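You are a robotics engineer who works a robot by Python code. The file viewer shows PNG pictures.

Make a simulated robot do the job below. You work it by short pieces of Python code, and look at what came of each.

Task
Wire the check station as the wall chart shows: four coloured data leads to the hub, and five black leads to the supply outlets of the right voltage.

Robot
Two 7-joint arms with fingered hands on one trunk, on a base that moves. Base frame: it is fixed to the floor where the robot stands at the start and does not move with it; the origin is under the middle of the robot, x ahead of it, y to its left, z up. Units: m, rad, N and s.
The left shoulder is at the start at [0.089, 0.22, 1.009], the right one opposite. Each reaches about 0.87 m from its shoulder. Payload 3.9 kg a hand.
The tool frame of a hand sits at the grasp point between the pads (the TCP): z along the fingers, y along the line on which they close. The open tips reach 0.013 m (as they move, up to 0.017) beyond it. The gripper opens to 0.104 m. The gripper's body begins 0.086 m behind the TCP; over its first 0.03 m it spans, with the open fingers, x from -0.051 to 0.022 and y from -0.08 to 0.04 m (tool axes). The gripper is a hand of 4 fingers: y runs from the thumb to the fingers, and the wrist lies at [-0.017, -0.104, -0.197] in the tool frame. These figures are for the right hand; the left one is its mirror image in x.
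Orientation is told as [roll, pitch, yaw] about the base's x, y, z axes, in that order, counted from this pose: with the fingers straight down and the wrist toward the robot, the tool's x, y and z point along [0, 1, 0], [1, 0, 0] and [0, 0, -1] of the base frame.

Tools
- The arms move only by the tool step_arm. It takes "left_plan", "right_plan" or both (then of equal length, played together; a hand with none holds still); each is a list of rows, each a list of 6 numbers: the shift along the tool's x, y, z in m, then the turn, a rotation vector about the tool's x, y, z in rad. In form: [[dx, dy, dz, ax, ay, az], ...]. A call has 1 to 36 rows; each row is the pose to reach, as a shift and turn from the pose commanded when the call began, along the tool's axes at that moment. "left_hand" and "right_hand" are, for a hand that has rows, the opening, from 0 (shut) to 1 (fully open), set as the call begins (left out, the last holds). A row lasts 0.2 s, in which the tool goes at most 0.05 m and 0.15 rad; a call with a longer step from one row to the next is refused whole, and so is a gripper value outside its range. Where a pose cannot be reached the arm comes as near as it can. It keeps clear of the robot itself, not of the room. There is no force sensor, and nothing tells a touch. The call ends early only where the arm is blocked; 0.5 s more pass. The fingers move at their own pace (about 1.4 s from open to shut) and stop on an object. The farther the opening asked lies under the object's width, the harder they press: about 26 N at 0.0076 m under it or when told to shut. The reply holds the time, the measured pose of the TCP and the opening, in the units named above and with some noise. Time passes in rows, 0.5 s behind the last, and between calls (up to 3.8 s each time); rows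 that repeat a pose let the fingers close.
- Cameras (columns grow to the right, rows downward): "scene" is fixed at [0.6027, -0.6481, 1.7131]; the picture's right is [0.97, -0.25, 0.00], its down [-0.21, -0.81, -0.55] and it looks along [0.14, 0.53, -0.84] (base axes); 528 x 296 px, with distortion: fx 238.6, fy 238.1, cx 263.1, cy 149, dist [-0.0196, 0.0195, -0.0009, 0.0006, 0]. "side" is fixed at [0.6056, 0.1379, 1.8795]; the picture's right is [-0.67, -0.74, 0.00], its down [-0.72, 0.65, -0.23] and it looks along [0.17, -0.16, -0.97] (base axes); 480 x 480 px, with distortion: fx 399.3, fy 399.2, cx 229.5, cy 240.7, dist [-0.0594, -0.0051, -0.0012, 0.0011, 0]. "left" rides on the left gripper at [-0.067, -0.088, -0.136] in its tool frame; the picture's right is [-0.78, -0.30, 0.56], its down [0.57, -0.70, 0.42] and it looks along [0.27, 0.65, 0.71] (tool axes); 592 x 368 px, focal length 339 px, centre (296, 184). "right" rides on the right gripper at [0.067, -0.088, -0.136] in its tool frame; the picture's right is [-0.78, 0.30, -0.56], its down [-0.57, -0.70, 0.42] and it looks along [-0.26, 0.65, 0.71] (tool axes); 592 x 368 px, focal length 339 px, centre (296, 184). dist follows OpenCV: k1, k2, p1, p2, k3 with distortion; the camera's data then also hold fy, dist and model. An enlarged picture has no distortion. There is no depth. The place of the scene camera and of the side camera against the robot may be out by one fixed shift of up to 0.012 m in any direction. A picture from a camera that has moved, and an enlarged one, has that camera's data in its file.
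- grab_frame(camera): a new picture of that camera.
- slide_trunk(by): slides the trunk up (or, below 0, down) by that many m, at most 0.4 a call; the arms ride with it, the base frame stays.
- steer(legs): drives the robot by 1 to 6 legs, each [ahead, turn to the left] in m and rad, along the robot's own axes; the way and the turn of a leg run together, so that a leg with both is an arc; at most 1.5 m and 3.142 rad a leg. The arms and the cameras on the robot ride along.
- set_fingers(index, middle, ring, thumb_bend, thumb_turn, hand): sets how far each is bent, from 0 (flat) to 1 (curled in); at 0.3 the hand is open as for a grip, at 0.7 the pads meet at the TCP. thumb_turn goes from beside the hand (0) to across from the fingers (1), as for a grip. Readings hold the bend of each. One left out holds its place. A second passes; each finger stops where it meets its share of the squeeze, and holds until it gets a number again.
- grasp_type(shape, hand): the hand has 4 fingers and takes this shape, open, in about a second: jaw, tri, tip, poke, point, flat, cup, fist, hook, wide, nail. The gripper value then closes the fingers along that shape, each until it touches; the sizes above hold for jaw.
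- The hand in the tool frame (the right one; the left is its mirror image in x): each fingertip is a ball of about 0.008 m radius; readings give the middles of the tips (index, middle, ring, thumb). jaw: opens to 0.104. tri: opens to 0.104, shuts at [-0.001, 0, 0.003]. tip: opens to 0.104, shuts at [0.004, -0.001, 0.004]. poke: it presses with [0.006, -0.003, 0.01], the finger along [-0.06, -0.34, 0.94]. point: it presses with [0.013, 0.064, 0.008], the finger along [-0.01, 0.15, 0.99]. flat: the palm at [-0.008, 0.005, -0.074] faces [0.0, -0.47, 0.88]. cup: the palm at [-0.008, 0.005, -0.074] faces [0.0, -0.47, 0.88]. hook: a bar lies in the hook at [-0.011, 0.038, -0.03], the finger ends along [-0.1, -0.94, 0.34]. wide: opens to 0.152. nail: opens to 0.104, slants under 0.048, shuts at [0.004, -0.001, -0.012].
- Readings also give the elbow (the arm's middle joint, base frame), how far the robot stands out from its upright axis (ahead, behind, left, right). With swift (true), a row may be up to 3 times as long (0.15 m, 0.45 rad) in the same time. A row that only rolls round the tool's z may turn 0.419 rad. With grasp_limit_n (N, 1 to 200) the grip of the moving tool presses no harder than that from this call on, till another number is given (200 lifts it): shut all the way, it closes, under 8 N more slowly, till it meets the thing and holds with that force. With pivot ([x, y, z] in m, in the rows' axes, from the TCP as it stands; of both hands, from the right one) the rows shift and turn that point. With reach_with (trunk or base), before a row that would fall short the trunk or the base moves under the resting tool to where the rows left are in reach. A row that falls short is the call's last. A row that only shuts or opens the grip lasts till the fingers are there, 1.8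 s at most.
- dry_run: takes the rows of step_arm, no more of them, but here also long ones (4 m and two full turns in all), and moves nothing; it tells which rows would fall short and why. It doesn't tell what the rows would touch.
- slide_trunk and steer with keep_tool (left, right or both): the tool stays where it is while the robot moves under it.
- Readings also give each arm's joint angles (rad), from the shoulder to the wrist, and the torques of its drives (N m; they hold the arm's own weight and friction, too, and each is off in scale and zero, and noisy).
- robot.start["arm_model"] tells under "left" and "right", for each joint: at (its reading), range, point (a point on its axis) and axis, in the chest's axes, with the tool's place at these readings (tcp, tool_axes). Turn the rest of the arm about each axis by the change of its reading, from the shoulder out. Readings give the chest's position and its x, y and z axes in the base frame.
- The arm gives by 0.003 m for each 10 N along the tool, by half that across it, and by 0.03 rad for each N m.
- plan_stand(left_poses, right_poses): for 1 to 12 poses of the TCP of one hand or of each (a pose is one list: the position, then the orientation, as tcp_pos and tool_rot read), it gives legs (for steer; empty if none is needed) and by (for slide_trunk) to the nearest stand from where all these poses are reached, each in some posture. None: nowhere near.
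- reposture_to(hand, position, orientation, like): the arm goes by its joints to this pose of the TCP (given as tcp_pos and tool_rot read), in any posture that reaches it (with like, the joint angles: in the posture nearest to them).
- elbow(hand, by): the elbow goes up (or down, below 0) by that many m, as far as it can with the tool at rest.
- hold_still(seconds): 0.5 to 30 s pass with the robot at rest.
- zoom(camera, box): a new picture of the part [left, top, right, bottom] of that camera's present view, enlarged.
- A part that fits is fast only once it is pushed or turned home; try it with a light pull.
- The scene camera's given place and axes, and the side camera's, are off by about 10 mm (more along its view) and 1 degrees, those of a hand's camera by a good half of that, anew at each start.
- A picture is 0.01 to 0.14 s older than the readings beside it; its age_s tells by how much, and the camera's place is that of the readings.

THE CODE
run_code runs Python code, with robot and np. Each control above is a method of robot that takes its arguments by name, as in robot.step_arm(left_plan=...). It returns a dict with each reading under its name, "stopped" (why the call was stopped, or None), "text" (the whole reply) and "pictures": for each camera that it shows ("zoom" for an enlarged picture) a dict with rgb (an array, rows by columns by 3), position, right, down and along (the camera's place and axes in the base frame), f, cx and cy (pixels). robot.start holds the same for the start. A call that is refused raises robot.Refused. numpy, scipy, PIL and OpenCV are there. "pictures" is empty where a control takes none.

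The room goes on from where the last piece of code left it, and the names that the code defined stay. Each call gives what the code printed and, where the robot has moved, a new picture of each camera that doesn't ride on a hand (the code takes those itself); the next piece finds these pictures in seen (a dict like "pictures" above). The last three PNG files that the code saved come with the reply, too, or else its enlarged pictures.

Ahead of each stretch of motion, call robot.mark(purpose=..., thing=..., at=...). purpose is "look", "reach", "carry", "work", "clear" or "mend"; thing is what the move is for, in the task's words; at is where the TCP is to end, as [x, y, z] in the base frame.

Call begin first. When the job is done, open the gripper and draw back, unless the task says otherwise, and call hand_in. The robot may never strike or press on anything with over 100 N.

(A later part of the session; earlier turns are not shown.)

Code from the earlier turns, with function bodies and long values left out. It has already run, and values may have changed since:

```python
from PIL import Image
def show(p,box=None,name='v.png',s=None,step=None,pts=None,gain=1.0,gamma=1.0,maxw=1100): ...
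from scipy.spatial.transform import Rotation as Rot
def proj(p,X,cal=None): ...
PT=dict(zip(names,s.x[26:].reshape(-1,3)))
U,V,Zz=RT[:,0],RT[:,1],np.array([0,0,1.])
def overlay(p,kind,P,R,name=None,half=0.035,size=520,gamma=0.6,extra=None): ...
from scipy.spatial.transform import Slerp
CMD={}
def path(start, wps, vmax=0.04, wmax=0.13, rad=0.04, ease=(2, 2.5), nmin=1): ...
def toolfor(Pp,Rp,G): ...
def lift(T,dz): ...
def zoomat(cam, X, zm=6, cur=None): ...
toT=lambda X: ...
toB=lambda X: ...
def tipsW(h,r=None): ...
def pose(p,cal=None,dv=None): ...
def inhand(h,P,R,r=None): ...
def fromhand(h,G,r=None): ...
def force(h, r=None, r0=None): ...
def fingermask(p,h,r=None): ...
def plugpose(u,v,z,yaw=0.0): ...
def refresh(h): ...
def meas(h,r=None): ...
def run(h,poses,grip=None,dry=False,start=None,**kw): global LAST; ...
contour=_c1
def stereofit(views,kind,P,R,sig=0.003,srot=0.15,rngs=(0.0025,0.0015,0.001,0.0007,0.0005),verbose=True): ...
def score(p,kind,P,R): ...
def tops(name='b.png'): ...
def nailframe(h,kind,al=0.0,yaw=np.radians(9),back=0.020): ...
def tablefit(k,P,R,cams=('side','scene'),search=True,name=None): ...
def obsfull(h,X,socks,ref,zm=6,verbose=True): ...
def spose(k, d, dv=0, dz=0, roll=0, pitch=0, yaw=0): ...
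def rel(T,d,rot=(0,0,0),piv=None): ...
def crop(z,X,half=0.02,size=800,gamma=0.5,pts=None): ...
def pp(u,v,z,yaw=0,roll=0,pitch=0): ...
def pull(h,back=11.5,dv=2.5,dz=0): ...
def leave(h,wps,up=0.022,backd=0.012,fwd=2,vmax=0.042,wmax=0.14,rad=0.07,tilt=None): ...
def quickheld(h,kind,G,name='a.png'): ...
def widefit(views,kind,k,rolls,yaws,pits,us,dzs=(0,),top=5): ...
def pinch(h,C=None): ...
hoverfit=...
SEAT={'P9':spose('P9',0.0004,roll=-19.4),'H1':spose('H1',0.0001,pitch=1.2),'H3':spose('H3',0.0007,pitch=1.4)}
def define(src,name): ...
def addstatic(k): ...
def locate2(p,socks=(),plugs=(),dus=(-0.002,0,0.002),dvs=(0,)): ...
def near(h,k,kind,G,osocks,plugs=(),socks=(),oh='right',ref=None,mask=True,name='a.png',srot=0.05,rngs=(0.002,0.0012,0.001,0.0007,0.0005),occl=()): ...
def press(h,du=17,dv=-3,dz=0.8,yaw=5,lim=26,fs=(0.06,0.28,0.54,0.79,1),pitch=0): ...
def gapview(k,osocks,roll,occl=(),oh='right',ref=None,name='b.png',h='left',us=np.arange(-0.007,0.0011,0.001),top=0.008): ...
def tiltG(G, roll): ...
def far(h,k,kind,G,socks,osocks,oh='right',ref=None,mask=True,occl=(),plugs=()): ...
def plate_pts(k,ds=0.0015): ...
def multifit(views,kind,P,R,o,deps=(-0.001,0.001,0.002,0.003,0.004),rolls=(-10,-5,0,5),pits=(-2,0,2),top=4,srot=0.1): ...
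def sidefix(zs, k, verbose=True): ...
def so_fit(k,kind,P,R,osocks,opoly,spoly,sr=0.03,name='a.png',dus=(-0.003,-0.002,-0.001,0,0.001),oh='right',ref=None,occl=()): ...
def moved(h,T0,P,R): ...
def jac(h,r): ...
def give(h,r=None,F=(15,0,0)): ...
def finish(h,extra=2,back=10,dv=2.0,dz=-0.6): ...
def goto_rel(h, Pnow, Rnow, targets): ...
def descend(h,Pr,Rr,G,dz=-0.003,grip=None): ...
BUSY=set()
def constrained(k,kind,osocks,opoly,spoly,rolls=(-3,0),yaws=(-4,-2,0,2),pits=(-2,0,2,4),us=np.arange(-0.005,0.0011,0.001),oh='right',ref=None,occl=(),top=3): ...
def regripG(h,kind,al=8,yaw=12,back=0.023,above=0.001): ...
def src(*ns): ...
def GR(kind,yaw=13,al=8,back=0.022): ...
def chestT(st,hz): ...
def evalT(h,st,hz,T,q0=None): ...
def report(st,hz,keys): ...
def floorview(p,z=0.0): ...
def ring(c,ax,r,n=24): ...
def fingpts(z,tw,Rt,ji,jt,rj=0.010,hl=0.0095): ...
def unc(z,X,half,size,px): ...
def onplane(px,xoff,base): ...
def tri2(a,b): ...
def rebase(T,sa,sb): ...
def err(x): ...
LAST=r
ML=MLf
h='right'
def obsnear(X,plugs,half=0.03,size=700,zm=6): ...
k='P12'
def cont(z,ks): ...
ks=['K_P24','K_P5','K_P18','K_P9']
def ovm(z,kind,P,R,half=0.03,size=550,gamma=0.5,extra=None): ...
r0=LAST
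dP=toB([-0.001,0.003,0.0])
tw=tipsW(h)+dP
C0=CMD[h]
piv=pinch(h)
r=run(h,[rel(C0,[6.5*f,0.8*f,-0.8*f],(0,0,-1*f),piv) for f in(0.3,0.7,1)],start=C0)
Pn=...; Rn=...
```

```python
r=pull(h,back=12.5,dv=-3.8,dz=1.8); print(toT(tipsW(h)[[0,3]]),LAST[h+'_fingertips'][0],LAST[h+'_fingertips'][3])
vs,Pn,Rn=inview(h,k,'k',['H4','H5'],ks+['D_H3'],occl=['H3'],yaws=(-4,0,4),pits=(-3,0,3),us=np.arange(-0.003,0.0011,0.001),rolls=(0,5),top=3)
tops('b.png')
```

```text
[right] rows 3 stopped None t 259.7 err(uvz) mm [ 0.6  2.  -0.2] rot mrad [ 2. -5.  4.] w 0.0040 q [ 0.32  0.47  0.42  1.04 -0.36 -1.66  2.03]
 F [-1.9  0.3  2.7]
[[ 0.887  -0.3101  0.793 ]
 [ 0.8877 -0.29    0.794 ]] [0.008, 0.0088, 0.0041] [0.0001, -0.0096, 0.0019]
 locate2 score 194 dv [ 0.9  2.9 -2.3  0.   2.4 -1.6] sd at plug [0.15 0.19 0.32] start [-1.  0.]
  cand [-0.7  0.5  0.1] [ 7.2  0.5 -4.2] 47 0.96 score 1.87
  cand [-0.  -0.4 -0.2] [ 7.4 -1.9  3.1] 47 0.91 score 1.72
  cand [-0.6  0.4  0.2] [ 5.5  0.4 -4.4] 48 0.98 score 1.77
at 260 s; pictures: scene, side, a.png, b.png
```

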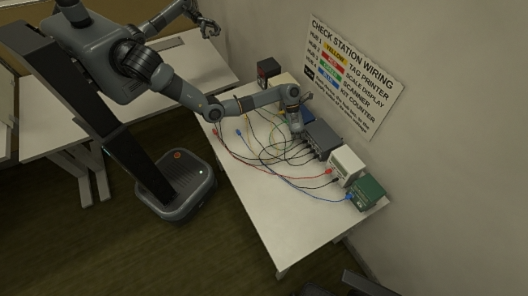

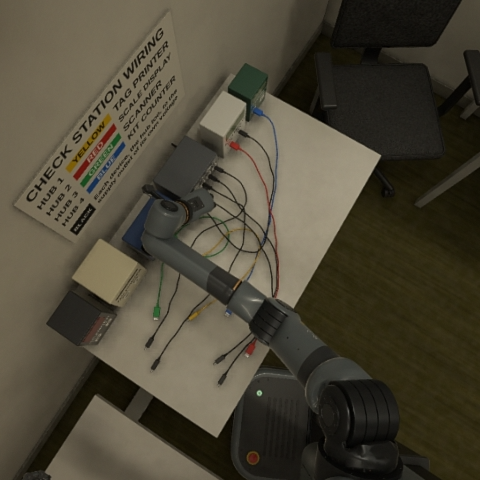

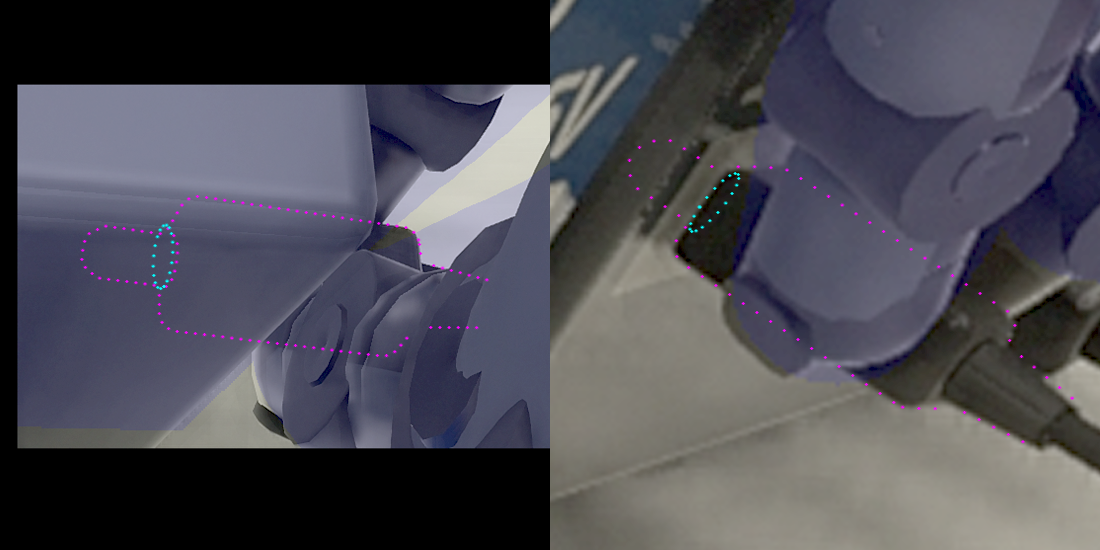

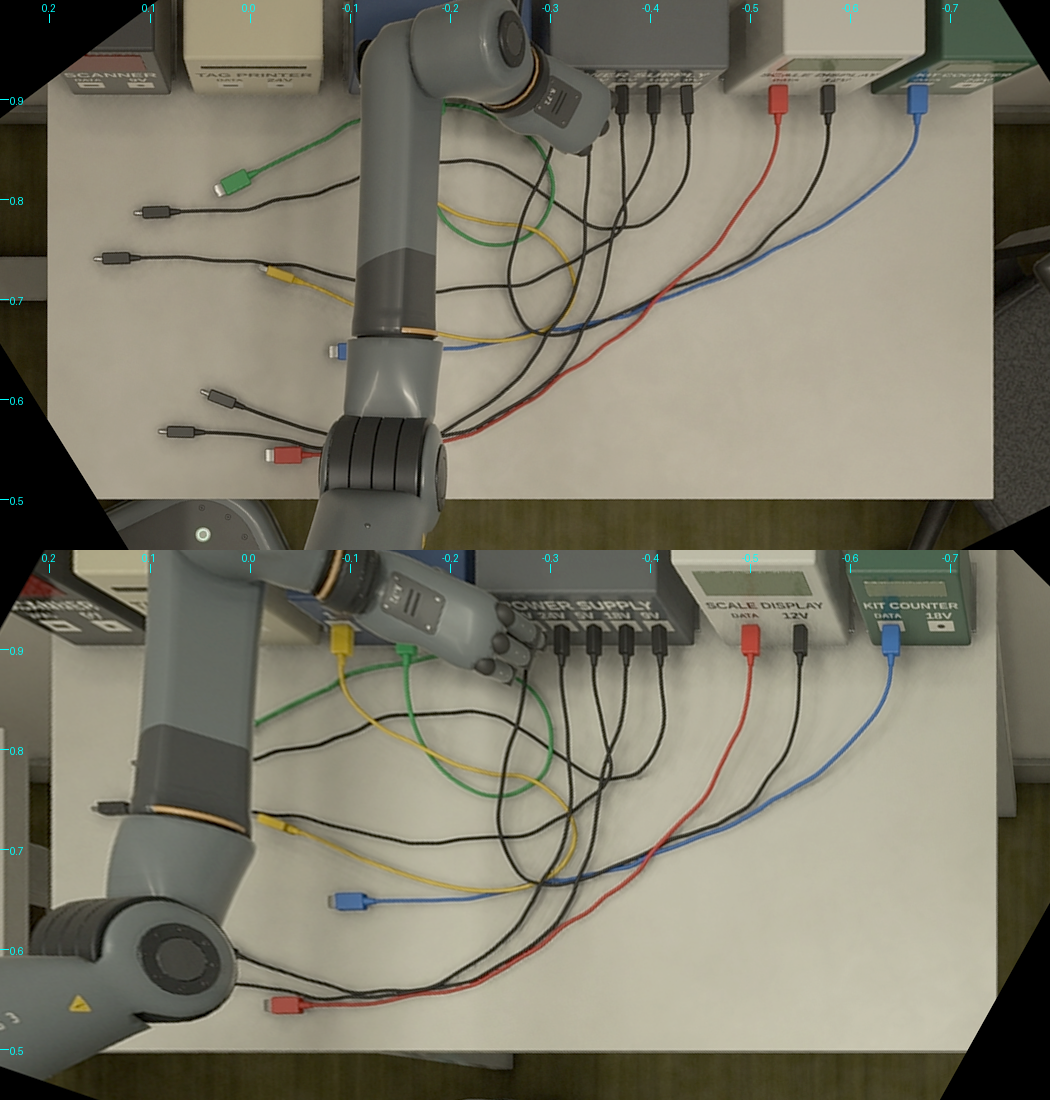

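```python
kk='BL'; PK,RK=tablefit(kk,*plugpose(0.648,-0.088,0.7546,92),cams=('scene',),search=True)
G=tipframe(h,'d',al=6,yaw=15,back=0.023); Tg=toolfor(PK,RK,G); Th=lift(Tg,0.020)
C=CMD[h]; via=rel(C,[-110,90,70],(0,0,50))
ps=leave(h,[via,lift(Th,0.03),Th],up=0.026,backd=0.012,fwd=0.8,tilt=Zz)
d=run(h,ps,dry=True,start=C); print(len(ps),d['text'][:200])
if d['text'].startswith('every row'):
    robot.mark(purpose='reach',thing='blue data lead (free end)',at=[float(x) for x in Tg[0]])
    run(h,ps,grip=0.165,start=C)
    zo=obsfull('left',PT['P12']-0.012*U,['H4','H5'],ML); zs=zoomat('side',PT['P12']-0.012*U); zc=zoomat('scene',PT['P12']-0.012*U)
    Pn,Rn=widefit([zo,zs,zc],'k','P12',(0,6),(-2,0,2),(-2,0,2),np.arange(-0.002,0.0011,0.001),top=2); SEAT['P12']=(Pn,Rn); addstatic('P12'); BUSY.discard('P12')
    Image.fromarray(np.hstack([overlay(z,'k',Pn,Rn,half=0.03,size=400,gamma=0.55) for z in (zo,zs,zc)])).save('b.png')
    Pr,Rr=hoverfit(h,kk,PK,RK)
```

```text
BL on table [ 0.6486 -0.0872  0.7546] [ 0.   0.  91.7] 42 / 56 inl 1.00
20 every row is in reach
right fingertips at the last pose, as now bent (base frame): [[0.664, 0.073, 0.776], [0.656, 0.048, 0.835], [0.655, 0.028, 0.84], [0.646, 0.064, 0.778]]
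[right] rows 20 stopped None t 265.0 err(uvz) mm [ 1.4  1.7 -2.3] rot mrad [-1. -9. -1.] w 0.0195 q [-0.87  0.34 -0.    2.29 -0.05 -0.89  0.86]
 observer shift px [5 0] q 3.31/0.79 n 153 med 0.48
  cand [-0.2 -0.1 -0.1] [ 5.5 -2.8  0.4] 231 1.0 score 11.88
  cand [-0.2 -0.1 -0.2] [ 5.6 -2.7  0.3] 240 0.99 score 11.88
 as read [ 0.65   -0.088   0.7546] [ 0.   0.1 91. ] diff [ 1.4 -0.8  0. ] 184 / 243 inl 0.99
at 265 s; pictures: scene, side, b.png, a.png
```

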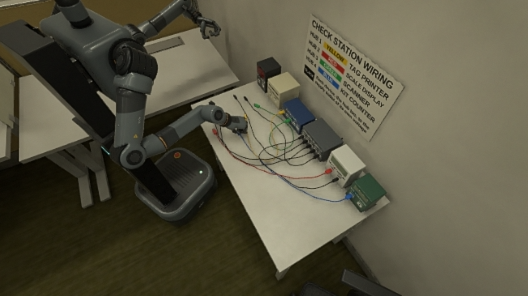

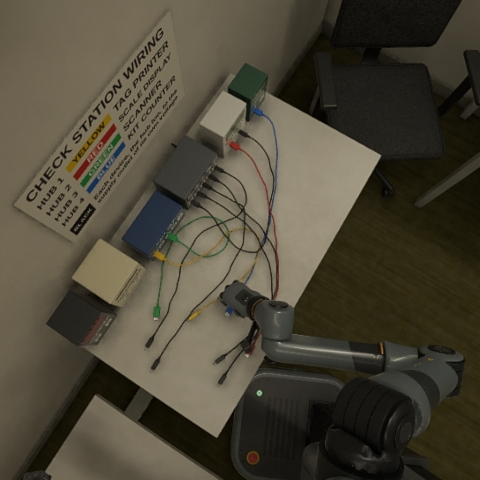

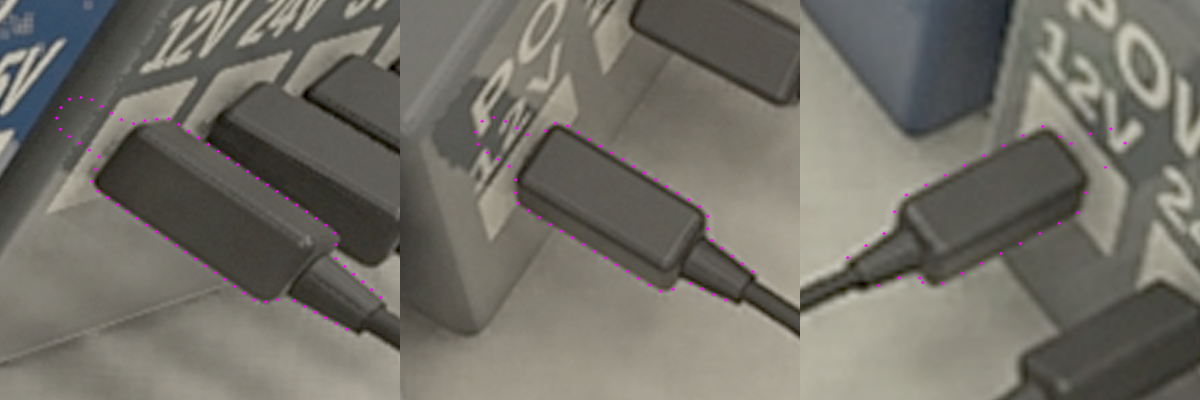

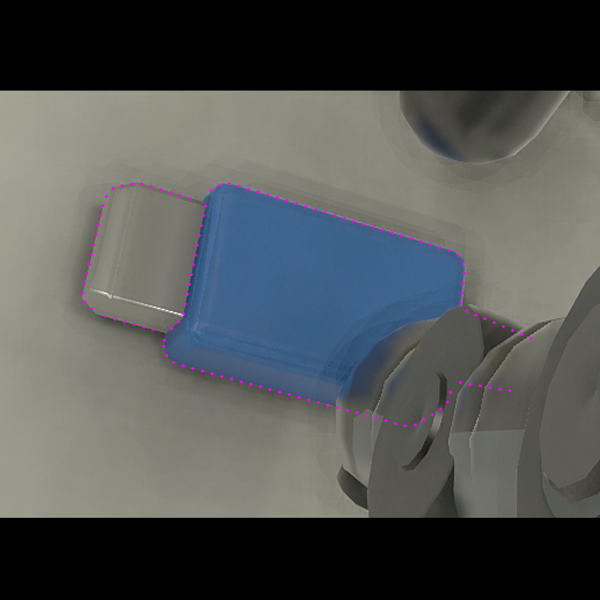

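```python
r0=LAST; Tg=toolfor(Pr,Rr,G); Tm=meas(h); Te=lift(Tg,-0.002)
ps=[(Tm[0]+(Te[0]-Tm[0])*np.array([a,a,b]),Slerp([0,1],Rot.from_matrix([Tm[1],Te[1]]))(a).as_matrix()) for a,b in((0.4,0.1),(0.8,0.4),(1,0.75),(1,0.95),(1,1))]
r=run(h,ps,grip=0.26); print(' F',force(h,r,r0),'tips',toT(tipsW(h)[[0,3]]))
zo=obsnear(PK-0.02*RK[:,0]+0.008*Zz,[]); tw=tipsW(h)
zp=zoomat(h,PK-0.02*RK[:,0],zm=4)
Image.fromarray(np.hstack([crop(zo,PK-0.02*RK[:,0]+0.008*Zz,0.035,600),crop(zp,PK-0.016*RK[:,0],0.028,600)])).save('a.png'); print(LAST['right_fingertips'])
```

```text
[right] rows 5 stopped None t 266.2 err(uvz) mm [ 1.8 -0.2  3.8] rot mrad [-4. -0.  3.] w 0.0281 q [-0.85  0.33 -0.    2.24 -0.06 -0.87  0.86]
 F [-0.9  1.4 -2.3] tips [[ 0.6727 -0.111   0.7596]
 [ 0.6298 -0.1099  0.7599]]
[[0.0091, 0.0198, 0.0036], [-0.0111, -0.0029, -0.0459], [-0.0302, -0.0071, -0.0536], [0.0, -0.0221, 0.0035]]
at 266 s; pictures: scene, side, a.png
```

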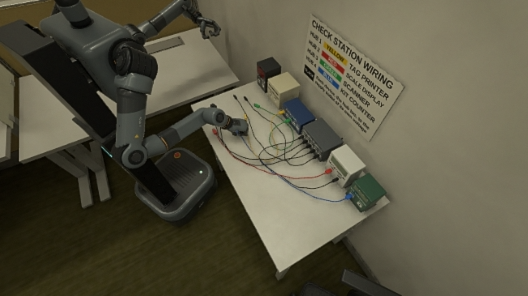

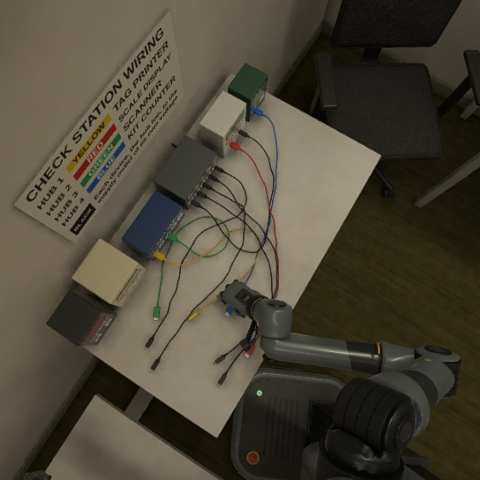

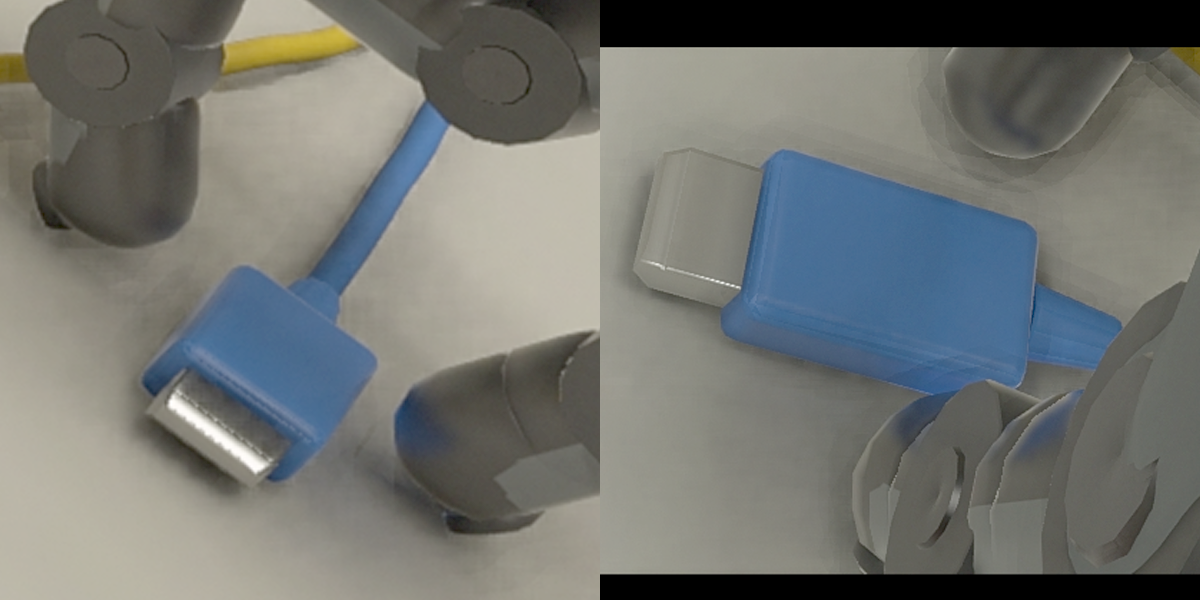

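```python
C=CMD[h]; r0=LAST; r=run(h,[lift(C,-0.0015)],grip=0,start=C,grasp_limit_n=9); print(force(h,r,r0),LAST['right_fingertips'],toT(tipsW(h)[[0,3]]))
zo=obsnear(PK-0.02*RK[:,0]+0.008*Zz,[]); im1=crop(zo,PK-0.02*RK[:,0]+0.008*Zz,0.035,550); C=CMD[h]
Image.fromarray(im1).save('b.png')
if 0.0115<r['right_width']<0.02:
    robot.mark(purpose='carry',thing='blue data lead to hub port 4',at=[float(x) for x in toolfor(*spose('H4',0.013),G)[0]])
    run(h,[lift(C,d) for d in (0.004,0.011,0.019,0.027,0.034)],start=C); print(LAST['right_fingertips'])
    zo=obsnear(PK-0.02*RK[:,0]+0.04*Zz,[]); Image.fromarray(np.hstack([im1,crop(zo,PK-0.02*RK[:,0]+0.035*Zz,0.035,550)])).save('b.png')
    G1=quickheld(h,'d',G)
```

```text
[right] rows 1 stopped None t 266.8 err(uvz) mm [2.5 0.2 5.3] rot mrad [-4. -8.  3.] w 0.0173 q [-0.85  0.33 -0.    2.24 -0.07 -0.86  0.86]
[-9.2  1.2  0.5] [[0.0081, 0.0175, 0.0041], [-0.0111, -0.0029, -0.0459], [-0.0302, -0.0071, -0.0536], [0.0009, -0.016, 0.0028]] [[ 0.6709 -0.1109  0.7592]
 [ 0.6366 -0.1101  0.7604]]
[right] rows 5 stopped None t 268.3 err(uvz) mm [-0.5 -0.8  0.7] rot mrad [-4.  3.  4.] w 0.0143 q [-0.88  0.37  0.02  2.34 -0.03 -0.93  0.87]
[[0.0073, 0.0129, 0.0041], [-0.0112, -0.0023, -0.0545], [-0.0296, -0.0067, -0.0628], [-0.0015, -0.0122, 0.002]]
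 plug true [ 0.6484 -0.0886  0.7841] [-2.6  0.2 96.6] n 165 / 241 inl 0.99 sd [ 0.2  0.1  0.4 25.7 10.3  4.6] | shift in hand [ 0.3  0.9 -1.6] [-2.8 -0.1  5.4] | read->true [ 0. -0. -0.]
[ 0.0256 -0.0067  0.0108]
at 268 s; pictures: scene, side, b.png, a.png
```

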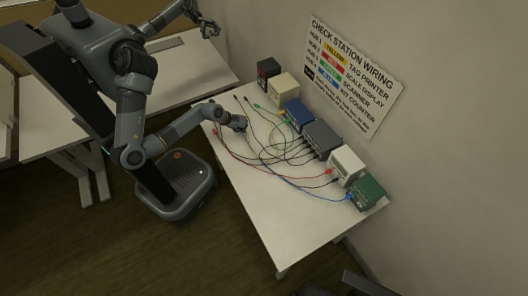

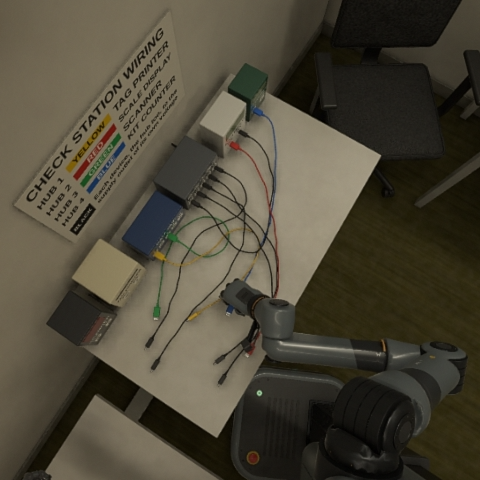

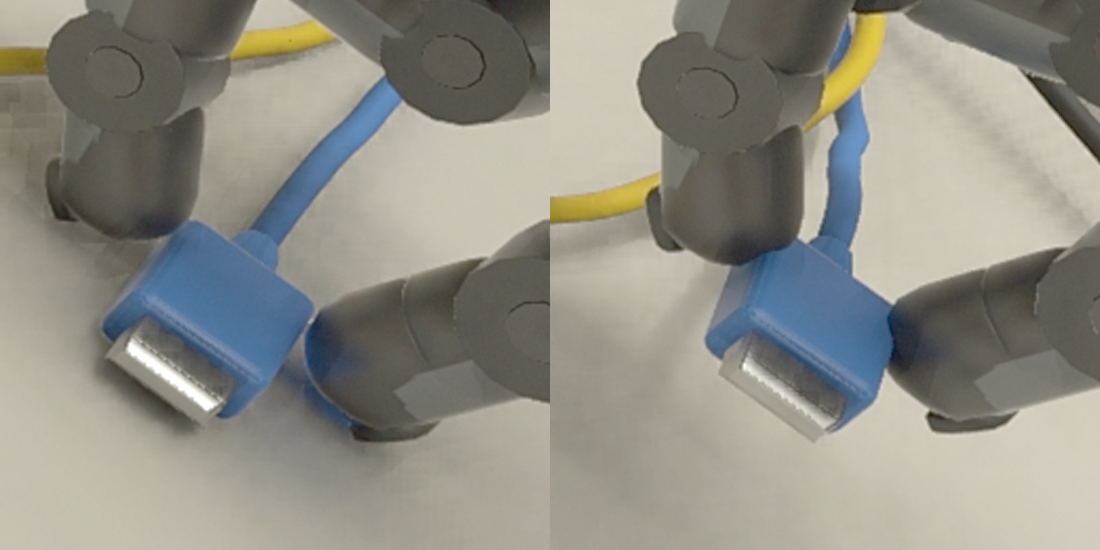

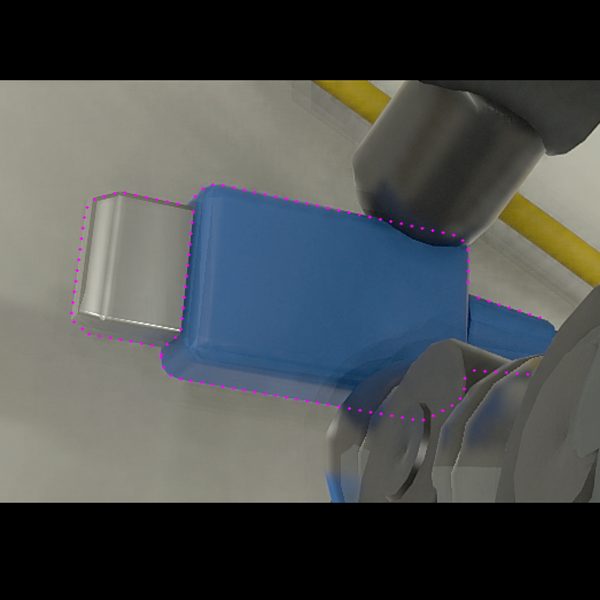

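```python
P,R=fromhand(h,G1); zp=zoomat(h,P-0.01*R[:,0],zm=5); fingermask(zp,h)
zo=zoomat('left',P-0.01*R[:,0]); zo['dv']=ML['dv'].copy()
Rc=pose(zo)[1]; g=np.arange(-0.005,0.0051,0.0005)
s,a,b,ro=max((score(zo,'d',P+Rc[:,0]*a+Rc[:,1]*b,R@Rot.from_euler('x',ro,degrees=True).as_matrix()),a,b,ro) for a in g for b in g for ro in(-4,0,4)); print(s,a,b,ro)
zo['dv'][:3]-=[a,b,0]; handmask(zo,h,grow=0.001)
Ps,Rs=stereofit([zp,zo],'d',P,R@Rot.from_euler('x',ro,degrees=True).as_matrix(),srot=0.1,rngs=(0.001,0.0007,0.0005))
Image.fromarray(np.hstack([ovm(zp,'d',Ps,Rs,0.028),ovm(zo,'d',Ps,Rs,0.03)])).save('a.png')
G=inhand(h,Ps,Rs); print(G[0],'tips in plug frame',np.round((tipsW(h)[[0,3]]-Ps)@Rs*1e3,1))
k='H4'
for d_ in(0.013,0.009,0.005,0.0,-0.004): print(d_,room(h,toolfor(*spose(k,d_),G),plugs=['H3']))
tops('b.png')
```

```text
3.69092331053749 0.002999999999999993 0.001999999999999994 0
 stereo [ 0.6483 -0.0886  0.7841] [-3.9 -0.2 96.9] tip [ 0.6472 -0.0796  0.7842] n 244 inl 0.98 sd [ 0.   0.   0.1 12.7  3.2  2.1]
[ 0.0257 -0.0068  0.0108] tips in plug frame [[-24.7 -12.2   3.6]
 [-24.2  14.2   7.3]]
0.013 ['H t1.6 23.8', 'H3 t0.1 4.3']
0.009 ['H t1.6 19.9', 'H3 t0.0 1.9']
0.005 ['H t1.6 15.9', 'H3 t0.0 0.3']
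0.0 ['H t1.6 11.0', 'H3 t0.0 0.0']
-0.004 ['H t1.6 7.0', 'H3 t0.0 0.1']
at 268 s; pictures: a.png, b.png
```

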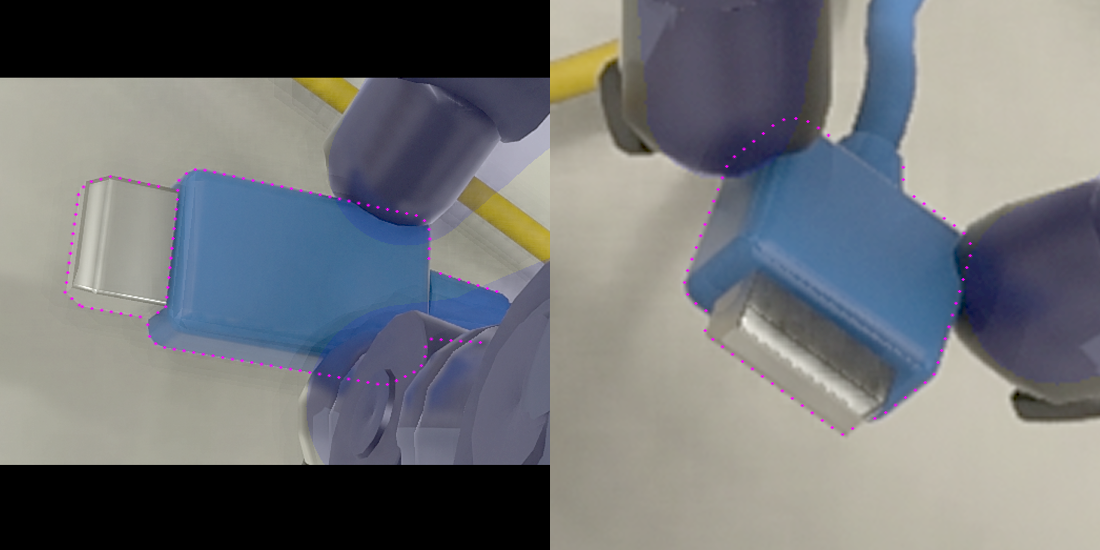

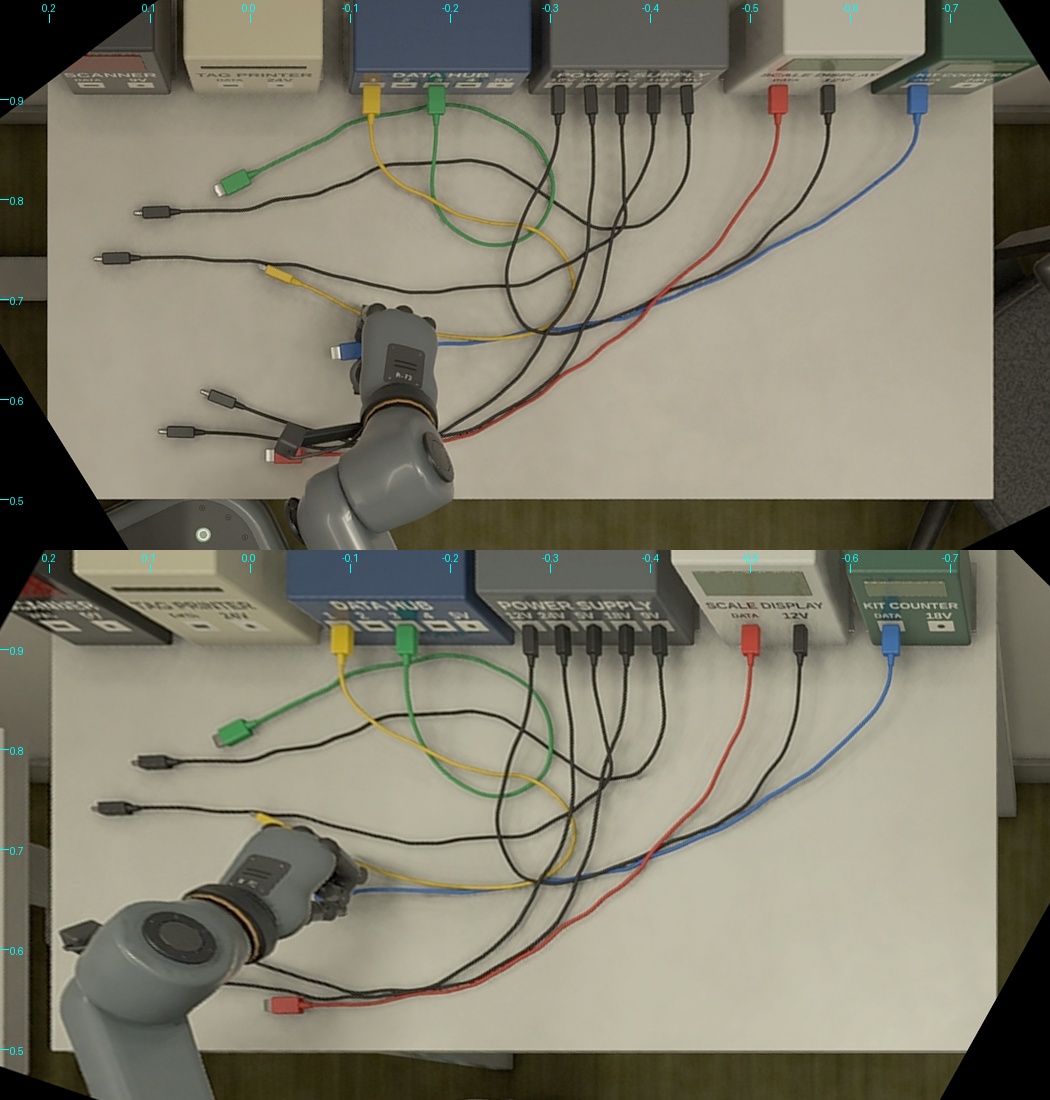

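```python
DP=toB([-0.001,0.003,0.0])
def toolT(Pt,Rt,G): return toolfor(Pt-DP,Rt,G)
BUSY.add(k); tg=spose(k,0.019,dv=-0.0005,pitch=1)
wp=[toolT(*pp(0.69,-0.092,0.805,72),G),toolT(*pp(0.765,-0.135,0.818,38),G),toolT(*pp(0.835,-0.203,0.812,6),G),toolT(*spose(k,0.040,dv=-0.001,dz=0.002,pitch=1),G),toolT(*tg,G)]
ps=path(CMD[h],wp,vmax=0.028,wmax=0.12,rad=0.06,ease=(1.5,3))
d=run(h,ps,dry=True,start=CMD[h]); print(len(ps),d['text'][:100])
if d['text'].startswith('every row'):
    run(h,ps,start=CMD[h],grip=0,grasp_limit_n=11); print(LAST['right_fingertips'])
    Pq,Rq=fromhand(h,G); zq=zoomat(h,Pq-0.01*Rq[:,0],zm=4); Image.fromarray(crop(zq,Pq-0.01*Rq[:,0],0.04,600,pts=contour(zq,'d',Pq,Rq)[0][::2,4:6])).save('b.png')
    p,zp,zo,Ps,Rs=both(h,k,'d',Pq+DP,Rq,[],['D_H1','D_H3','K_P12','K_P24','K_P5'],['H2','H5','T24'],occl=['H3','H1'],srot=0.1)
```

```text
18 every row is in reach
right fingertips at the last pose, as now bent (base frame): [[0.892, 0.011, 0
[right] rows 18 stopped None t 272.4 err(uvz) mm [-1.3 -3.4 -0.5] rot mrad [-1.  7.  3.] w 0.0000 q [ 0.3   0.34  0.39  1.25 -0.35 -1.83  1.92]
[[0.0072, 0.0029, 0.0035], [-0.0112, -0.0023, -0.0545], [-0.0303, -0.0047, -0.0628], [-0.0017, -0.0046, 0.0028]]
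 locate2 score 322 dv [ 0.2  4.2 -1.   2.3  1.2 -0.1] sd at plug [0.1  0.14 0.25] start [0. 1.]
 stereo [ 0.8871 -0.2175  0.7911] [-0.3  1.4  0. ] tip [ 0.8961 -0.2175  0.7909] n 14 inl 1.00 sd [ 1.1  1.9  0.8 70.4 20.2 71.9]
 TIP [-9.2 -5.7  1. ]  expected [-11.3  -3.8  -0.8]
at 274 s; pictures: scene, side, b.png, a.png
```

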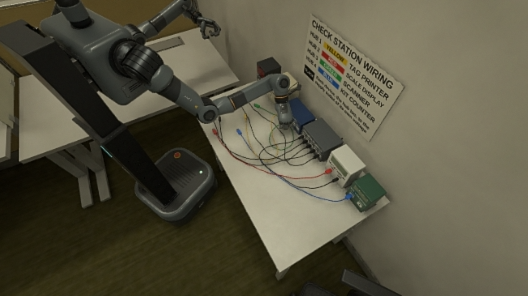

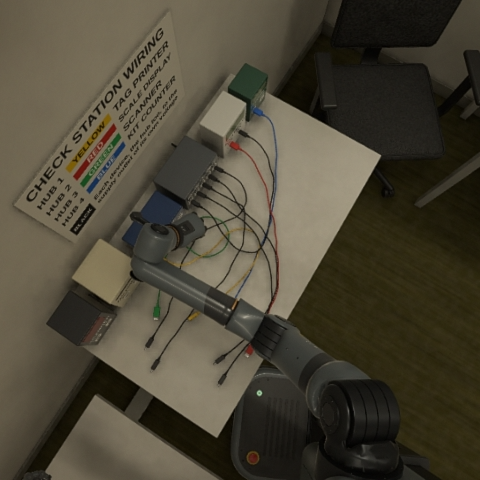

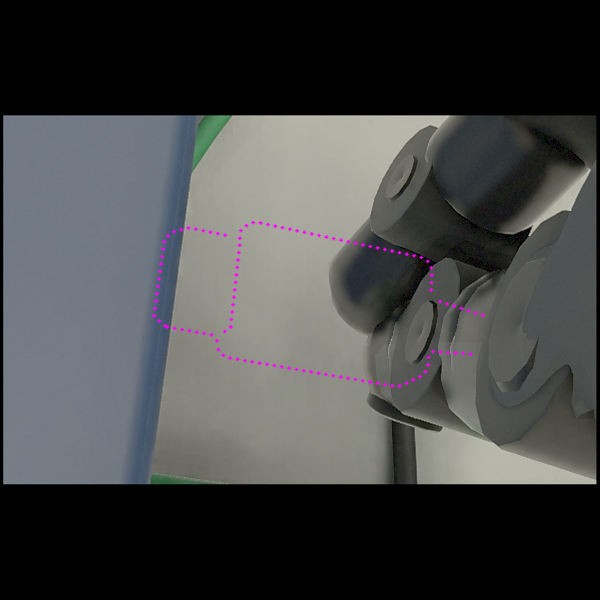

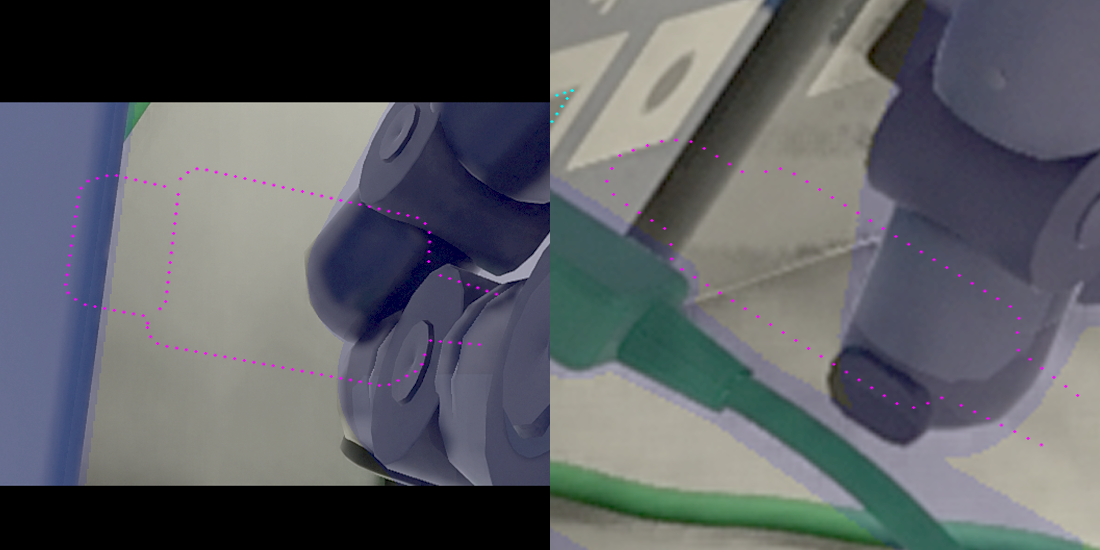

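```python
tops('b.png')
zo=zoomat('left',toB([0.65,-0.1,0.755]),zm=4); show(zo,name='a.png',gamma=0.6)
PK,RK=tablefit('BL',*plugpose(0.648,-0.088,0.7546,92),cams=('scene',),search=True,name='c.png')
```

```text
BL on table [ 0.6525 -0.0857  0.7546] [ 0.   0.1 91.7] 49 / 56 inl 1.00
at 274 s; pictures: b.png, a.png, c.png
```

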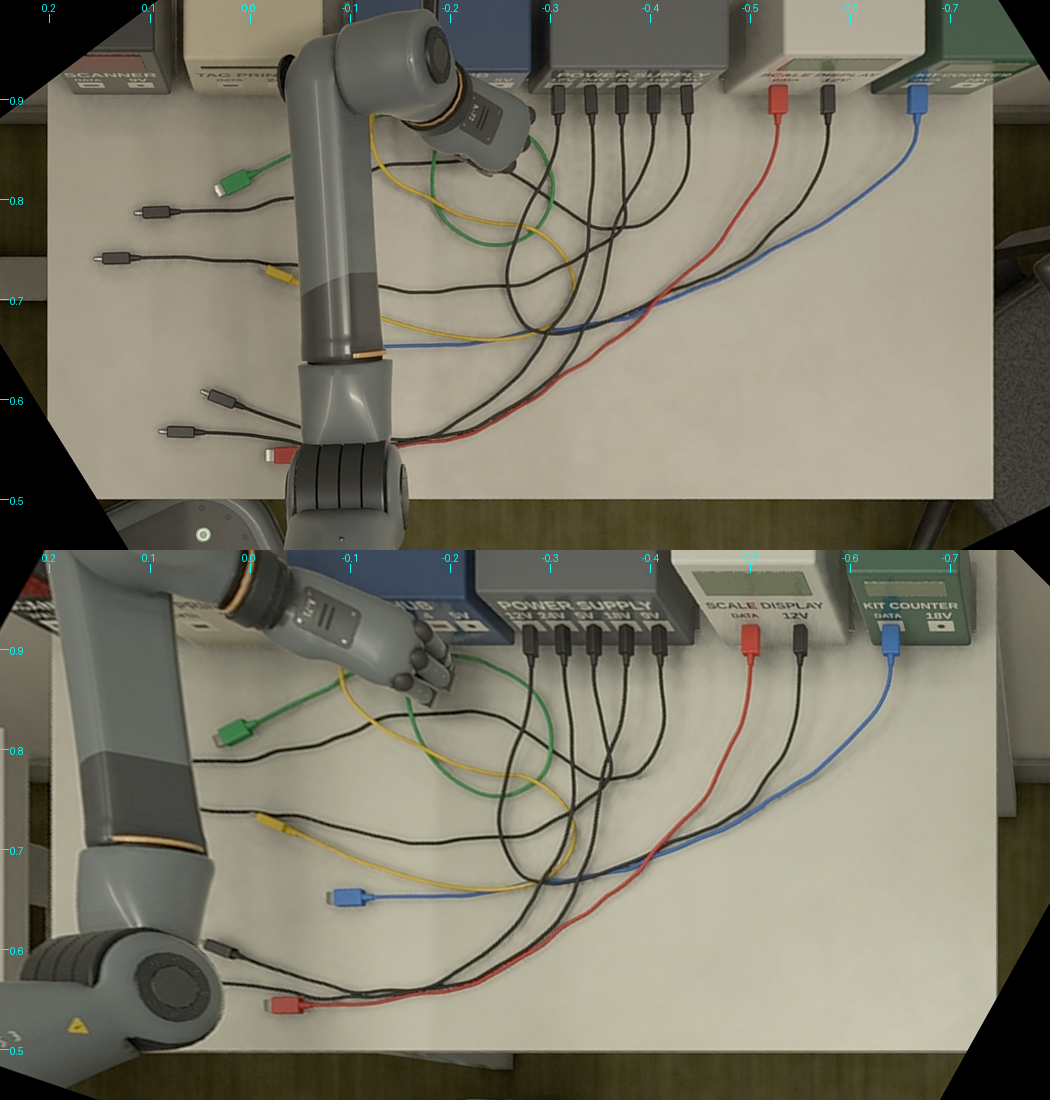

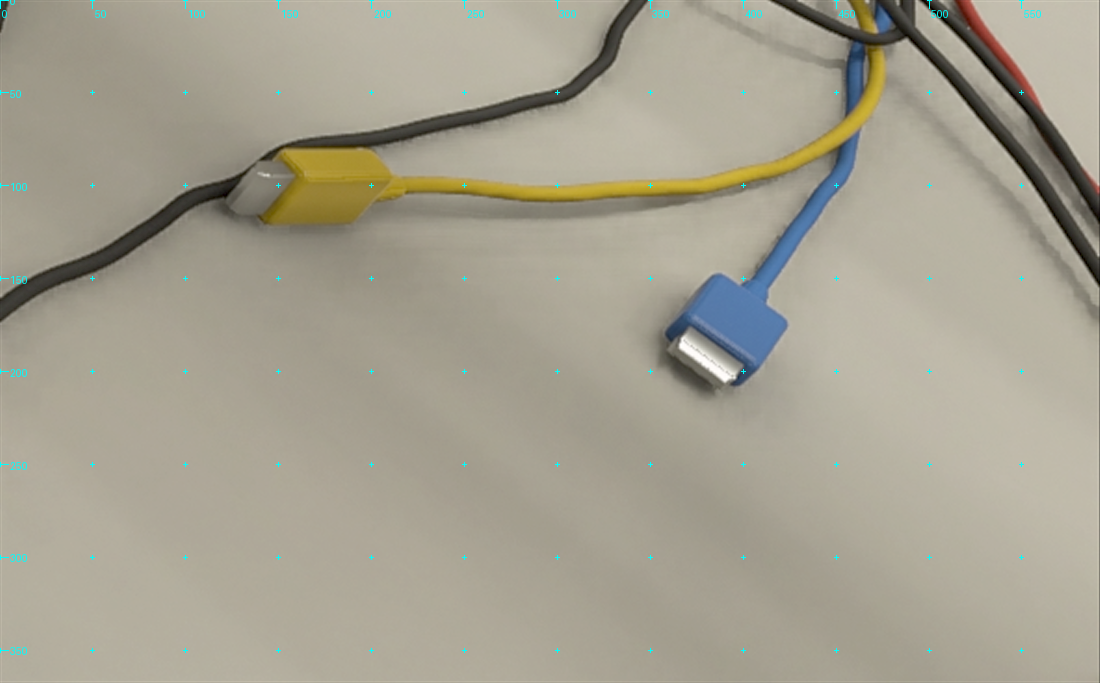

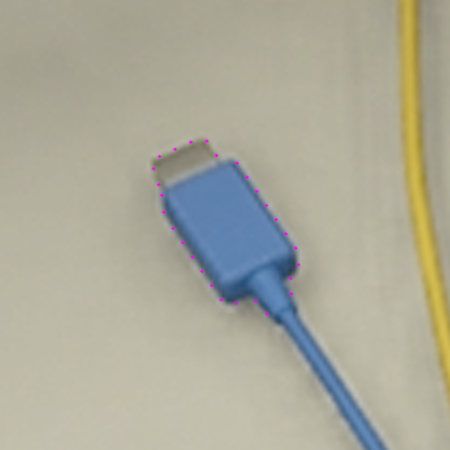

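```python
kk='BL'; G0=nailframe(h,'d',np.radians(8),np.radians(13),0.023); G=tiltG(G0,12); Tg=toolfor(PK,RK,G); Th=lift(Tg,0.045)
print(toT(Tg[0]+Tg[1]@np.array([0.0088,0.0215,-0.0115])),toT(Tg[0]+Tg[1]@np.array([0.0,-0.0235,-0.013])))
C=CMD[h]; ps=path(C,[rel(C,[-15,0,30]),rel(C,[-110,50,55],(0,0,45)),Th],vmax=0.042,wmax=0.14,rad=0.07)
d=run(h,ps,dry=True,start=C); print(len(ps),d['text'][:100])
if d['text'].startswith('every row'):
    robot.mark(purpose='mend',thing='blue data lead (free end)',at=[float(x) for x in Tg[0]])
    run(h,ps,start=C,grip=0.27)
    r=robot.grasp_type(shape='nail',hand='right'); LAST=r; refresh(h); print(r['stopped'],r['clock'],r['right_width'],r['right_fingertips'])
    Pr,Rr=hoverfit(h,kk,PK,RK)
```

```text
[ 0.6777 -0.108   0.7562] [ 0.6332 -0.108   0.7674]
16 every row is in reach
right fingertips at the last pose, as now bent (base frame): [[0.661, 0.075, 0
[right] rows 16 stopped None t 277.5 err(uvz) mm [ 0.6 -1.7 -0.3] rot mrad [-1.  4.  2.] w 0.0279 q [-0.71  0.35  0.13  2.33  0.25 -1.26  0.66]
None 278.4 0.096 [[0.0123, 0.0583, 0.0033], [-0.0109, -0.0028, -0.0459], [-0.0306, -0.0069, -0.0539], [0.0004, -0.0601, 0.0017]]
 as read [ 0.6532 -0.0871  0.7546] [-0.2  0.1 91.7] diff [ 0.7 -1.4  0. ] 230 / 250 inl 0.94
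at 279 s; pictures: scene, side, a.png
```

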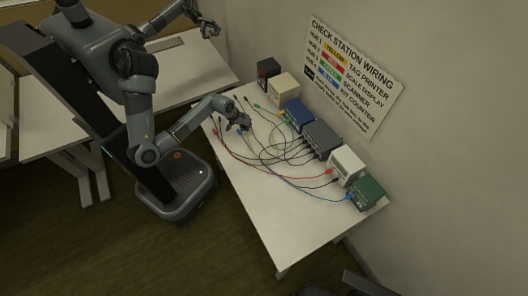

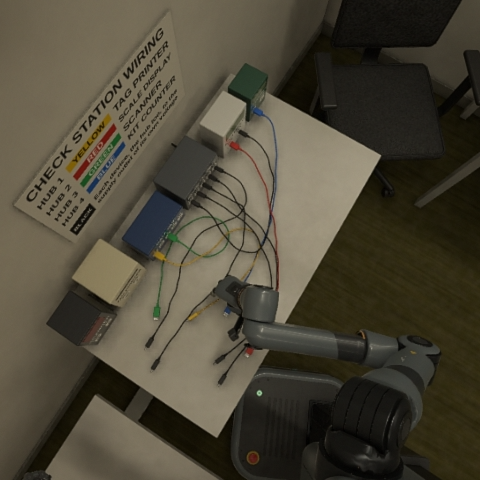

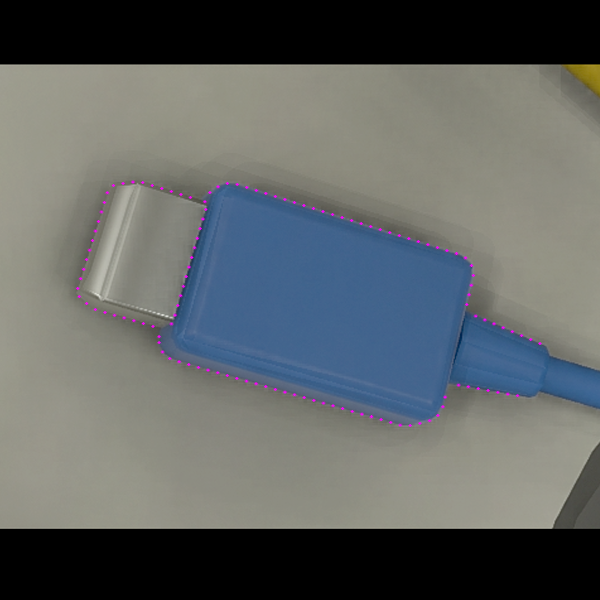

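```python
G=(G[0]-G[1][:,1]*0.0025,G[1]); Tg=toolfor(Pr,Rr,G); zi=(Tg[0]+Tg[1]@np.array([0.0088,0.020,-0.0115]))[2]; Te=lift(Tg,0.7578-zi); print(zi,toT(Te[0]+Te[1]@np.array([0.0088,0.020,-0.0115])),toT(Te[0]+Te[1]@np.array([0.0,-0.0225,-0.013])))
r0=LAST; Tm=meas(h)
ps=[(Tm[0]+(Te[0]-Tm[0])*np.array([a,a,b]),Slerp([0,1],Rot.from_matrix([Tm[1],Te[1]]))(a).as_matrix()) for a,b in((0.2,0.04),(0.5,0.15),(0.8,0.3),(1,0.47),(1,0.65),(1,0.82),(1,0.95),(1,1))]
r=run(h,ps,grip=0.26); print(' F',force(h,r,r0),'tips',toT(tipsW(h)[[0,3]]))
def headon(P,R,name='a.png'):
    zo=zoomat('left',P-0.02*R[:,0]+0.008*Zz); zo['dv']=ML['dv'].copy(); zp=zoomat(h,P-0.02*R[:,0],zm=4)
    Image.fromarray(np.hstack([crop(zo,P-0.02*R[:,0]+0.008*Zz,0.04,650),crop(zp,P-0.016*R[:,0],0.028,650)])).save(name); print(LAST[h+'_fingertips'][0],LAST[h+'_fingertips'][3])
headon(PK,RK)
```

```text
0.7565785063432792 [ 0.6744 -0.1091  0.7578] [ 0.6323 -0.1096  0.7684]
[right] rows 8 stopped None t 283.3 err(uvz) mm [-0.6  2.1  1.4] rot mrad [-4. -4.  1.] w 0.0258 q [-0.71  0.32  0.08  2.22  0.18 -1.14  0.66]
 F [-0.3  0.4 -0.5] tips [[ 0.673  -0.1063  0.7599]
 [ 0.6336 -0.1081  0.7705]]
[0.0094, 0.019, -0.0119] [-0.0001, -0.0206, -0.0143]
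at 283 s; pictures: scene, side, a.png
```

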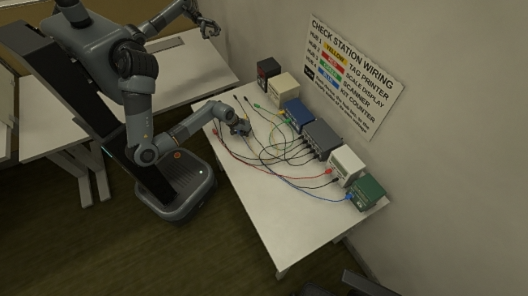

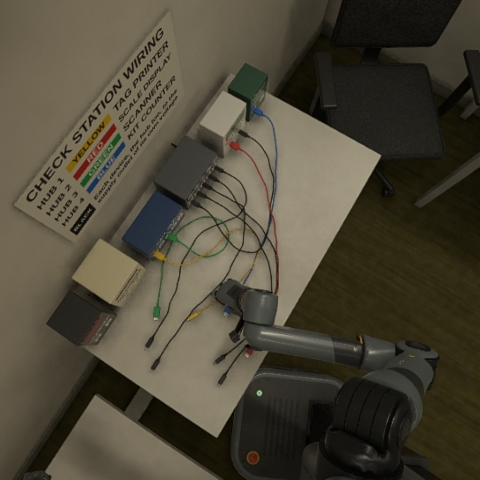

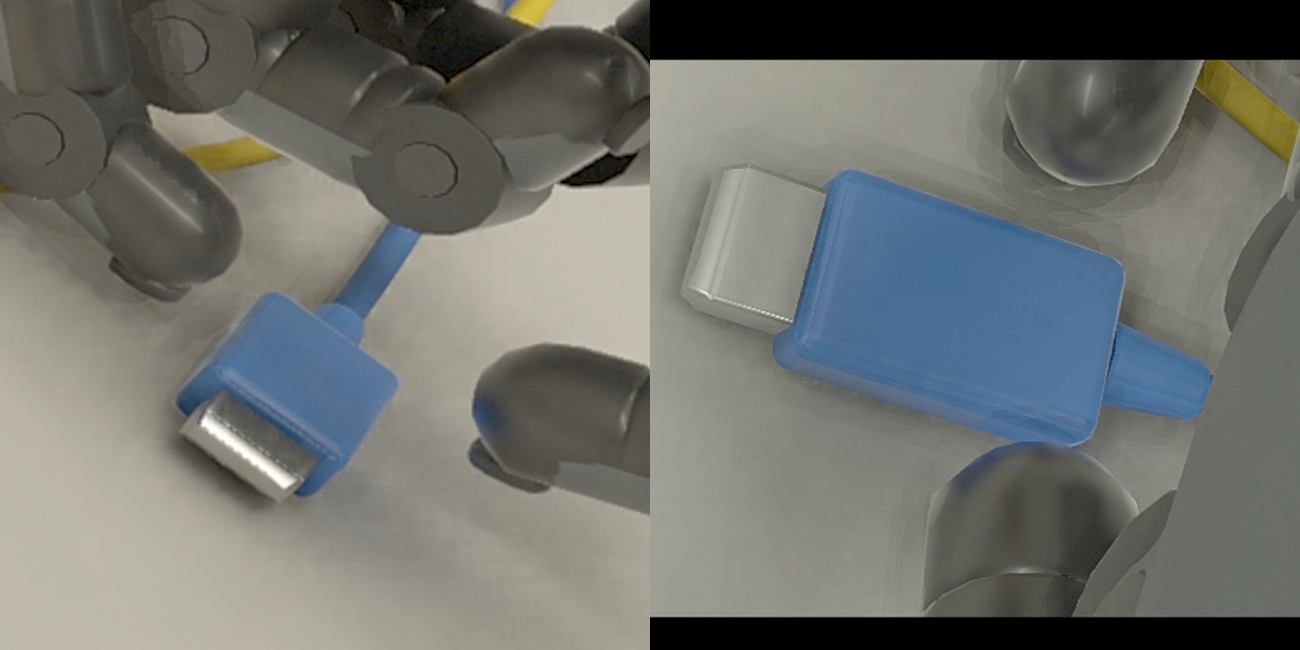

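```python
def obsat(X,P,R,kind):
    zo=zoomat('left',X); zo['dv']=ML['dv'].copy(); Rc=pose(zo)[1]; g=np.arange(-0.005,0.0051,0.00025)
    s,a,b=max((score(zo,kind,P+Rc[:,0]*a+Rc[:,1]*b,R),a,b) for a in g for b in g); zo['dv'][:3]-=[a,b,0]; print('shift',a,b,round(s,2)); return zo
Xc=PK-0.02*RK[:,0]+0.008*Zz; zo=obsat(Xc,PK,RK,'d')
def plugplane(st,ys=np.arange(-0.03,0.0301,0.005),zs_=np.arange(0,0.0201,0.005)):
    return np.array([PK+RK[:,0]*st+RK[:,1]*y+Zz*(z-0.0045) for y in ys for z in zs_])
Image.fromarray(crop(zo,Xc,0.036,1100,gamma=0.45,pts=np.vstack([contour(zo,'d',PK,RK)[0][::2,4:6],proj(zo,plugplane(-0.021))]))).save('a.png')
print(np.round((tipsW(h)[[0,3]]-Pr)@Rr*1e3,1))
```

```text
shift 0.0025000000000000066 0.000750000000000005 4.31
[[-19.8 -19.2   5.3]
 [-20.5  20.2  15.9]]
at 283 s; pictures: a.png
```

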